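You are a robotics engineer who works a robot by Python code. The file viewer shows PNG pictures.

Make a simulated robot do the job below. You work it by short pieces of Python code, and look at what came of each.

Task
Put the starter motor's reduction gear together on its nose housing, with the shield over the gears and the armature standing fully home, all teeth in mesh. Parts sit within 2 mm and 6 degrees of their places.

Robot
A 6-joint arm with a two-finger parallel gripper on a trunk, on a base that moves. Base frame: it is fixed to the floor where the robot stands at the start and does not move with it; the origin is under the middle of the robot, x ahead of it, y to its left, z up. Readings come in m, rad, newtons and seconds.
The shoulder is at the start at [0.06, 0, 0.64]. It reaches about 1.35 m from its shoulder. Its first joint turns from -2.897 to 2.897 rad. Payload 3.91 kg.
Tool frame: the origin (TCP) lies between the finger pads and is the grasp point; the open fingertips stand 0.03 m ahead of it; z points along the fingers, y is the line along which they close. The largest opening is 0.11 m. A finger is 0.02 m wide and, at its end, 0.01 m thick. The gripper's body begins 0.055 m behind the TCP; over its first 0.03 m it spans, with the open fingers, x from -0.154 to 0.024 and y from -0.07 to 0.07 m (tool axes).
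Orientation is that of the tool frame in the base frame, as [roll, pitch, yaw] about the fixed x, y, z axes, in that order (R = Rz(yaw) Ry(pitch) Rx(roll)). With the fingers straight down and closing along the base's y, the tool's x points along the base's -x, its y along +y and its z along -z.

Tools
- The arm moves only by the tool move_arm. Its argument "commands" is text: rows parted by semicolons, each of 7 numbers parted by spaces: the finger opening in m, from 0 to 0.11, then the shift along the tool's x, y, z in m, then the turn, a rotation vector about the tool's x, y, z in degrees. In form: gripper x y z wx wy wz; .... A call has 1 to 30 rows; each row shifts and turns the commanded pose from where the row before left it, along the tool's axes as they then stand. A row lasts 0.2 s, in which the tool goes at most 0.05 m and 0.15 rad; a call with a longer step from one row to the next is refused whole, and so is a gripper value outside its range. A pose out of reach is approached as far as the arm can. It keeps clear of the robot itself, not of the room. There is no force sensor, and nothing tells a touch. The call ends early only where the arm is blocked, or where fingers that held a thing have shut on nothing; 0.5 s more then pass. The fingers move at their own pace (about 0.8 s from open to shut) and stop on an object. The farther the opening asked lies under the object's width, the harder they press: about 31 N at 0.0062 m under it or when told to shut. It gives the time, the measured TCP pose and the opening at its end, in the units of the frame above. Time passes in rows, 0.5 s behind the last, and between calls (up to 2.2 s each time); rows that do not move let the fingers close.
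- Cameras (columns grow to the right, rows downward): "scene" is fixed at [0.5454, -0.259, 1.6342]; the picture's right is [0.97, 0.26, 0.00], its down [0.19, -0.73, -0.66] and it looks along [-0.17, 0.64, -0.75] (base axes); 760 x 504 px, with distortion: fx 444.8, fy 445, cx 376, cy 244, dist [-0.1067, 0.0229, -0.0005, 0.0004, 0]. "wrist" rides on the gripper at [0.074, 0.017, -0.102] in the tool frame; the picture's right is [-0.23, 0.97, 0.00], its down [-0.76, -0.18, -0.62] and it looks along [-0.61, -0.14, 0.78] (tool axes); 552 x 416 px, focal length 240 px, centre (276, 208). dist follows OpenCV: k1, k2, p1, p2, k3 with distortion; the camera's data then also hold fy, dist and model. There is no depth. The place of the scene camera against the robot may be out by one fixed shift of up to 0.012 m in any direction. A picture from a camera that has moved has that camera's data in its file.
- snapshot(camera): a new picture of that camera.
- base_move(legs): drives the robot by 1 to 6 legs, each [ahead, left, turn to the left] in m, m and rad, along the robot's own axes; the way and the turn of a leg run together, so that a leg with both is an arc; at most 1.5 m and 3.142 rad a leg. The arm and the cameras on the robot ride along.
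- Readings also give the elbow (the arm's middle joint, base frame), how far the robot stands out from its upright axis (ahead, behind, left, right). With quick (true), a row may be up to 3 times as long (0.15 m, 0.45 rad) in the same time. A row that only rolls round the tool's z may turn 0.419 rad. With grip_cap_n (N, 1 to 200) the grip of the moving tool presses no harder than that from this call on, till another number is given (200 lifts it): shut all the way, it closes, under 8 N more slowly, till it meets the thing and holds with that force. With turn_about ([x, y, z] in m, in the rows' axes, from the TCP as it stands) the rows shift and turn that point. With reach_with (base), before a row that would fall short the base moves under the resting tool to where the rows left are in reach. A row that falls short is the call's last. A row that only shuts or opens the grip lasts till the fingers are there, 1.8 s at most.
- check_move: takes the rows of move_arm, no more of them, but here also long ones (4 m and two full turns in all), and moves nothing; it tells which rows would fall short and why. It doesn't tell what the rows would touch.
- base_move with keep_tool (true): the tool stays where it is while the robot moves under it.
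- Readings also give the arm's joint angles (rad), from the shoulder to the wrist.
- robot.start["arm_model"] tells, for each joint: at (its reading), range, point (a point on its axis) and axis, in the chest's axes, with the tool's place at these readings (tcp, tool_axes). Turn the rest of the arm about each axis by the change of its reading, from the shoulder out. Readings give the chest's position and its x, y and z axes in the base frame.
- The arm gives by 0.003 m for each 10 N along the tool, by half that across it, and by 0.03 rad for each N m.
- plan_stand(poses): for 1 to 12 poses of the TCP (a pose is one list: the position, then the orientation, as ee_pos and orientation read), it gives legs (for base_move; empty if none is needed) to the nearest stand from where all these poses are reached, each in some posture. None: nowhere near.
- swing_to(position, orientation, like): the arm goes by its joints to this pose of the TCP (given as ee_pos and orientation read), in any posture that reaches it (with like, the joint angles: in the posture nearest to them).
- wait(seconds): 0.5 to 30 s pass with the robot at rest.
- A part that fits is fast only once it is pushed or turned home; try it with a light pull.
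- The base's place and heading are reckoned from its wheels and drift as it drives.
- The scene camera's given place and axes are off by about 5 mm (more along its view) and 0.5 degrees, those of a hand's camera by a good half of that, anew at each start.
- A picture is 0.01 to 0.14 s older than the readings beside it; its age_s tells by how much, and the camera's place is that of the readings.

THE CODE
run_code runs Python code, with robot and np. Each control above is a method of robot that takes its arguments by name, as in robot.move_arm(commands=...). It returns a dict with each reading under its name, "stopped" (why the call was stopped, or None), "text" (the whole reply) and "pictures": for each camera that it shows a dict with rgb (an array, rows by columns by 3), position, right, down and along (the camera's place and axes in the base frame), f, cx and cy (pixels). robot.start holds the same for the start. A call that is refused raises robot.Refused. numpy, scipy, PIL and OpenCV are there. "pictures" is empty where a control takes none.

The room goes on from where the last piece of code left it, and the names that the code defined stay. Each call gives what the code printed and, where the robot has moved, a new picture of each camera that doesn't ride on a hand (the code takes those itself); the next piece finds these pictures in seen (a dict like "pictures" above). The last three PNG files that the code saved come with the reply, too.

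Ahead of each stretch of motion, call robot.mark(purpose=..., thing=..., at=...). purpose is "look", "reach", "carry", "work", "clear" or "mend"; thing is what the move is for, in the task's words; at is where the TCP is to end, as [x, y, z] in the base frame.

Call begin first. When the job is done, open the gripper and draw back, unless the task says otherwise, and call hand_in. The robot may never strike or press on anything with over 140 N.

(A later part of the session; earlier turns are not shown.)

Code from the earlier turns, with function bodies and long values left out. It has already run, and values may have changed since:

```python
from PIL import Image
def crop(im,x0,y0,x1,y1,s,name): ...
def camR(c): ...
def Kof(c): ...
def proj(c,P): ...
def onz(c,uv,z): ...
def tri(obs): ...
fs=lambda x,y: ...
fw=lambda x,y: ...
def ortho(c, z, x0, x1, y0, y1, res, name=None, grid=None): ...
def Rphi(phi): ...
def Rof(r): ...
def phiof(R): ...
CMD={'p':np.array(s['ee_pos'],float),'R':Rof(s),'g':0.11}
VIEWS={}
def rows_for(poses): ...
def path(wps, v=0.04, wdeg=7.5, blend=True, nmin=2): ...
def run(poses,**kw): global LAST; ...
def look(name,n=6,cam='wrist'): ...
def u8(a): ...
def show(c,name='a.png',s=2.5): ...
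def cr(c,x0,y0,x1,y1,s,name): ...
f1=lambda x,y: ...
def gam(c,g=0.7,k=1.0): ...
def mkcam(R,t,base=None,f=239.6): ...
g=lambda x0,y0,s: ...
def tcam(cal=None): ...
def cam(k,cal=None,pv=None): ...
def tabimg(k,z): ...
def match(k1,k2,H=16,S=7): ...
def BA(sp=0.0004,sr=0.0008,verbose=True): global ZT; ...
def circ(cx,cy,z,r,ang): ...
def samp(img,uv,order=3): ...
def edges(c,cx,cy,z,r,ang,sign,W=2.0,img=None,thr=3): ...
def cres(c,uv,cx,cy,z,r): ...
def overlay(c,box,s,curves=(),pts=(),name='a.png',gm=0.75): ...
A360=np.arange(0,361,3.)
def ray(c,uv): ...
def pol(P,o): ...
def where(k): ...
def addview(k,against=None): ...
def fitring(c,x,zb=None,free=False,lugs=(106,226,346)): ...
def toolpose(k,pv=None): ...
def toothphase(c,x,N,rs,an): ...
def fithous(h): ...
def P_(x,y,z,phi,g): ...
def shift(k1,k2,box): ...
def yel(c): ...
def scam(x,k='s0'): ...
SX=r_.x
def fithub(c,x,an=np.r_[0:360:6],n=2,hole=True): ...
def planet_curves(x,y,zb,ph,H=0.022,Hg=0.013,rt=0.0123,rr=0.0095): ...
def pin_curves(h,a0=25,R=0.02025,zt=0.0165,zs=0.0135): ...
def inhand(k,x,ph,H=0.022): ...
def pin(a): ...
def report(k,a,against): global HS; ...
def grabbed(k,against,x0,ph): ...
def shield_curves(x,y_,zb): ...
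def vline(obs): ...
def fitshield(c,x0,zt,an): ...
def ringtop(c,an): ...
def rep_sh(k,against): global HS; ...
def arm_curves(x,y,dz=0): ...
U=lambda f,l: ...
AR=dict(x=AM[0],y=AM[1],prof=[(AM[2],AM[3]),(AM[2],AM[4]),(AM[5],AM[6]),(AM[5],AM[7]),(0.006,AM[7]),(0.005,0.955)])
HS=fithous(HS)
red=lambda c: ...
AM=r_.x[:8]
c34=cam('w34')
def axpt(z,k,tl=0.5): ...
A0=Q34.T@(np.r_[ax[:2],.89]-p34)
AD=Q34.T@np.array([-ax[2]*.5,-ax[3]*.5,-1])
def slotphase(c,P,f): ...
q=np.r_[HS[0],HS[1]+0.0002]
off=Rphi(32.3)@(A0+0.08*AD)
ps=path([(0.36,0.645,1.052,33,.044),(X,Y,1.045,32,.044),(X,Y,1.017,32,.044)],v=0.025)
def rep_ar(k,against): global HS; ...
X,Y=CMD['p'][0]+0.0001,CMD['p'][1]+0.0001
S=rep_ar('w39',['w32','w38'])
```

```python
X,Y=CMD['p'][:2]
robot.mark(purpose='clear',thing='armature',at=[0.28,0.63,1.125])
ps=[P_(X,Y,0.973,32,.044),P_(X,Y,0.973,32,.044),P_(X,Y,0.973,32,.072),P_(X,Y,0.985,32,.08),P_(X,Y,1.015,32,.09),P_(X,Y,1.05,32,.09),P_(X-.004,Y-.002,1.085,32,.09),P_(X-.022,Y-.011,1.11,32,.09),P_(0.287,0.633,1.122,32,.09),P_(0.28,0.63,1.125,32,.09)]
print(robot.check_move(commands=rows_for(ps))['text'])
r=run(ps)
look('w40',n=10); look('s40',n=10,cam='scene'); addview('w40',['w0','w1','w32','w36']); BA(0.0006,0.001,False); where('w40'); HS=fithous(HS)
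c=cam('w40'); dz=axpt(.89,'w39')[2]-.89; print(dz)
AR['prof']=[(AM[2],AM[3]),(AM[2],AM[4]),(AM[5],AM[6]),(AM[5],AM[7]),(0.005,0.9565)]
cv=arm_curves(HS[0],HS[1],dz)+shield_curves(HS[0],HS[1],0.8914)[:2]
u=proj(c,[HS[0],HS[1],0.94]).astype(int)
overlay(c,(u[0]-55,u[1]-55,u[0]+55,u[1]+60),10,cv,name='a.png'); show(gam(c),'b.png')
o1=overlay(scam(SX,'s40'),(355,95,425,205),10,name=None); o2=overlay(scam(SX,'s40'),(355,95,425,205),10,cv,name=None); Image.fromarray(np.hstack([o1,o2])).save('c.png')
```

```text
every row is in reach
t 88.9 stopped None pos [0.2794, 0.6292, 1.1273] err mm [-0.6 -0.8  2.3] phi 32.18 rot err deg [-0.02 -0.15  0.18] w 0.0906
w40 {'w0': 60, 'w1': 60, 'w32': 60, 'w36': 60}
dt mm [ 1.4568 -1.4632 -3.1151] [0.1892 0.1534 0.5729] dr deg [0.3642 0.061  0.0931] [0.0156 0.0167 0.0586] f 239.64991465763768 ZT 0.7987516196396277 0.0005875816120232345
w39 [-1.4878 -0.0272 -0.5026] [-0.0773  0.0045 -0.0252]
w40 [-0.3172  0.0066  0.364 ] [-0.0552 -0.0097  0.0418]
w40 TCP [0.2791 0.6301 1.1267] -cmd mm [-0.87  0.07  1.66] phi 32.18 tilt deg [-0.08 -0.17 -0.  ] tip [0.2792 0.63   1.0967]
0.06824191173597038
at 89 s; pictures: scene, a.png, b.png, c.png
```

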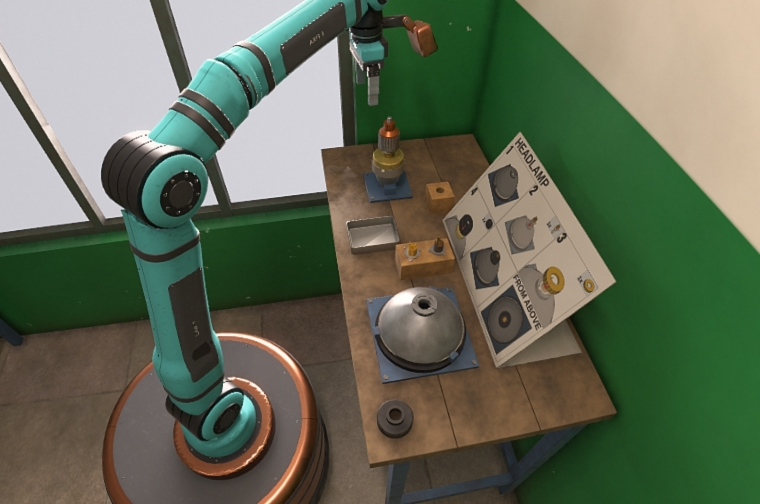

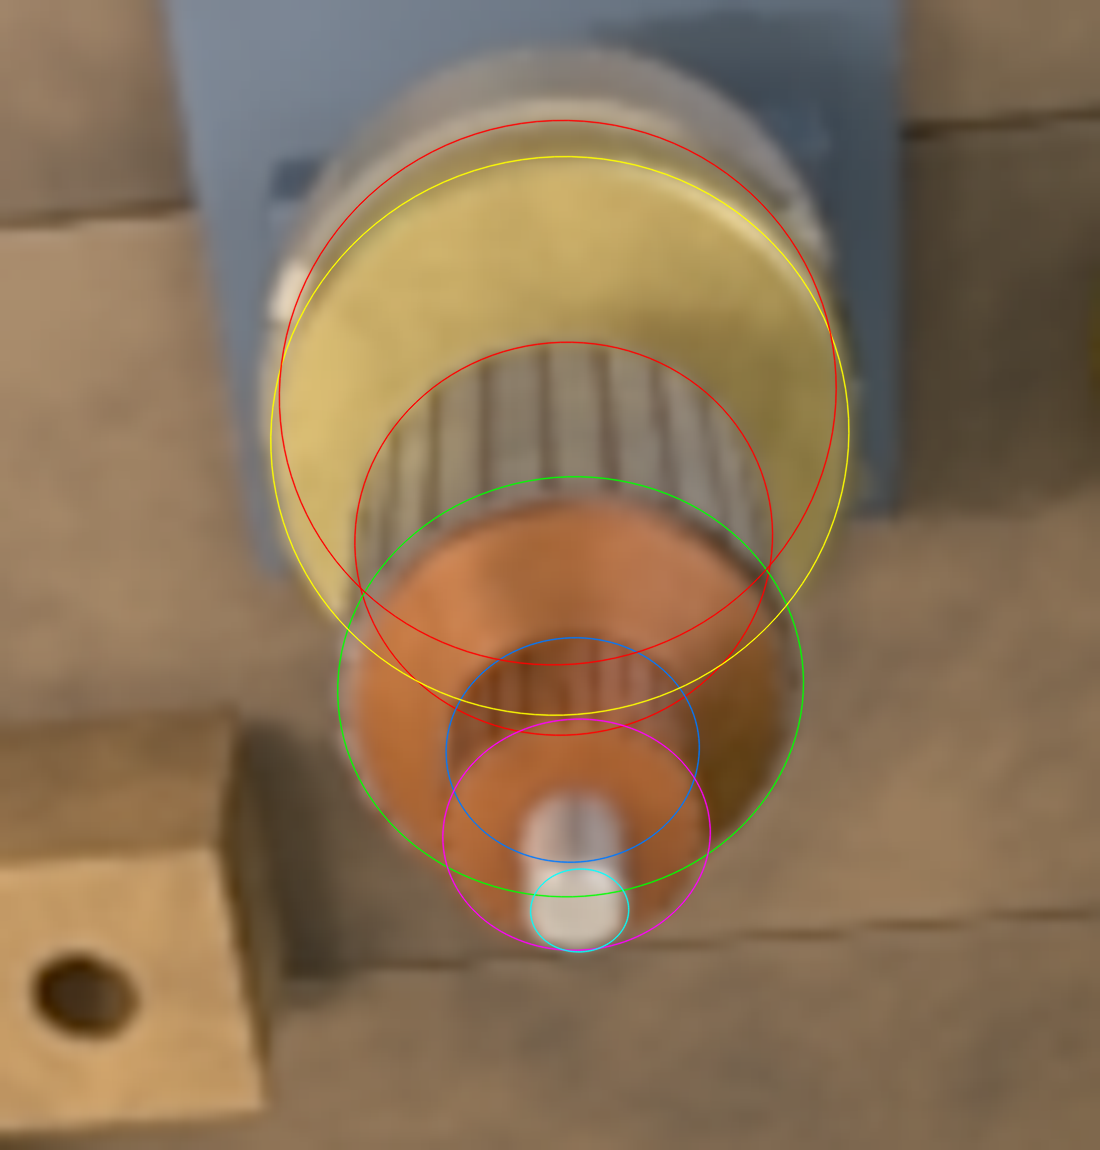

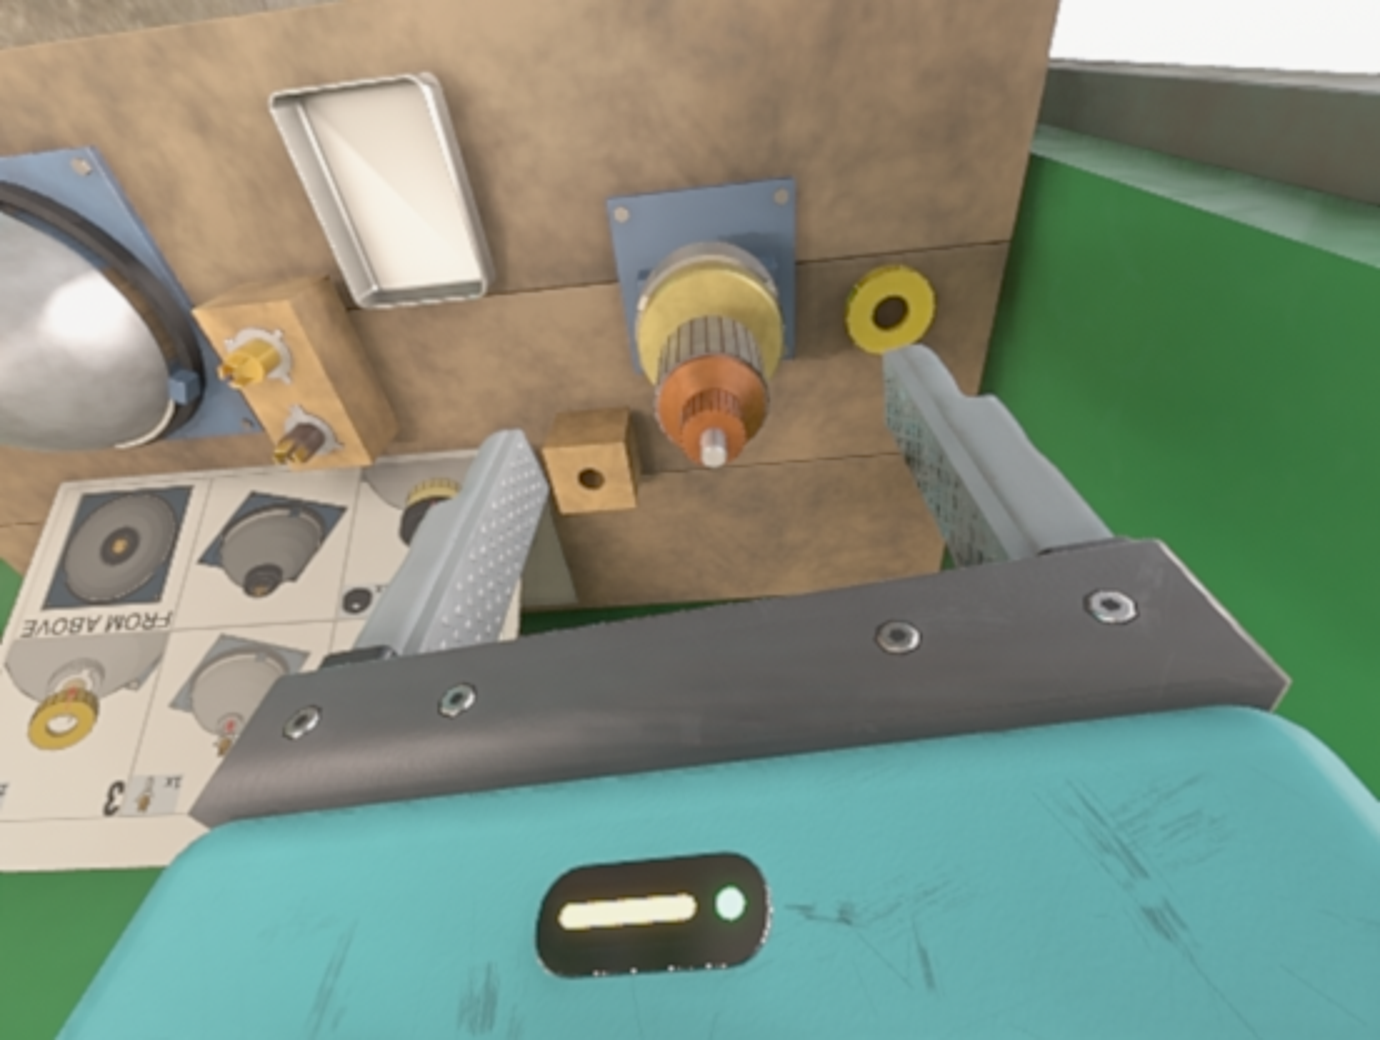

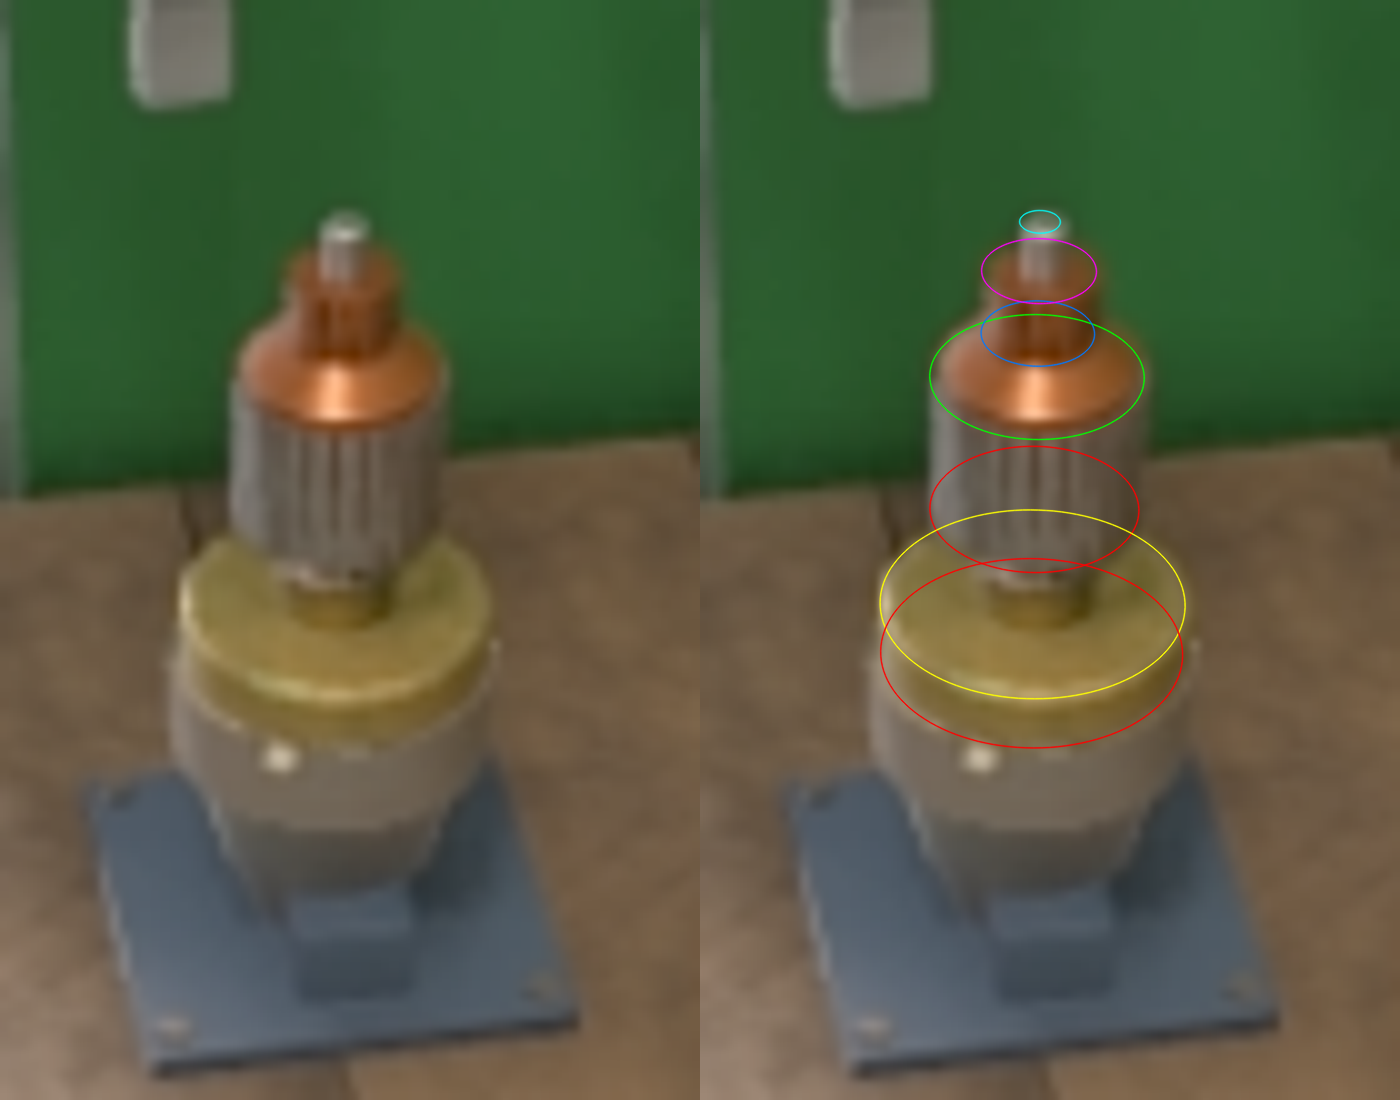

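```python
a=u8(VIEWS['s0']['rgb'])[100:480,310:630]; b=u8(VIEWS['s40']['rgb'])[100:480,310:630]
Image.fromarray(np.hstack([a,b])).resize((1600,950),Image.BICUBIC).save('a.png')
c=cam('w40'); print('shield off mm',(fitshield(c,HS,0.9081,np.r_[100:300:3])[0][:2]-HS[:2])*1e3)
print('shaft top off mm',(onz(c,g(u[0]-55,u[1]-55,10)(575,908),0.9565+dz)[:2]-HS[:2])*1e3)
```

```text
shield off mm [-1.009   0.6675]
shaft top off mm [-0.1806 -0.5724]
at 89 s; pictures: a.png
```

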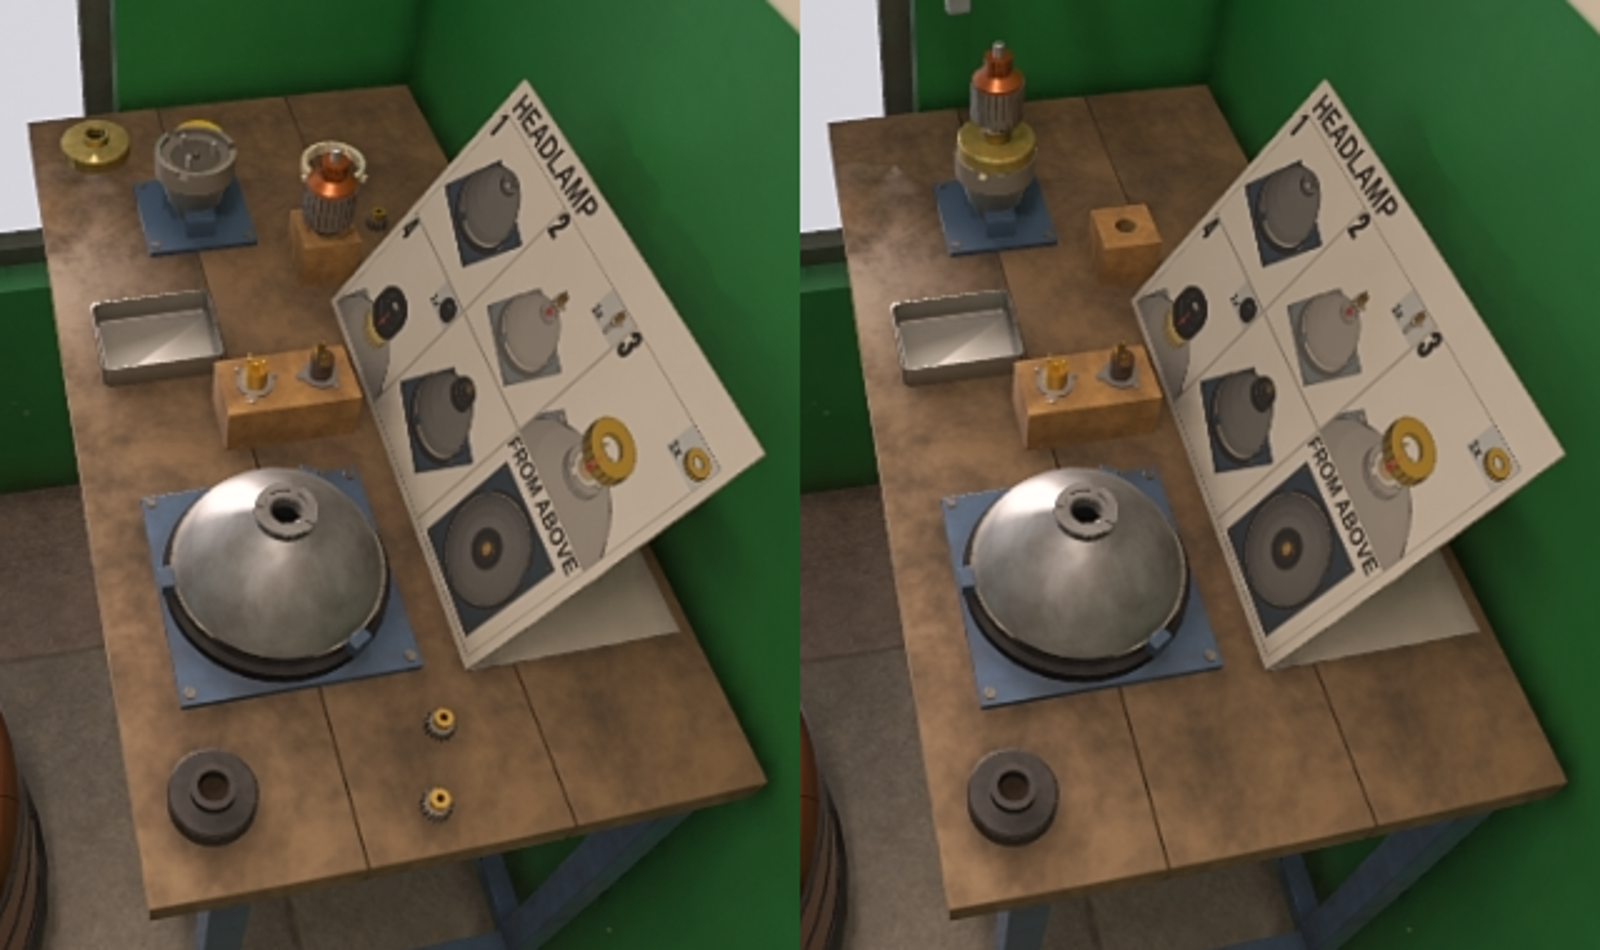

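Request:
hand_in()

```text
Handed in.
```

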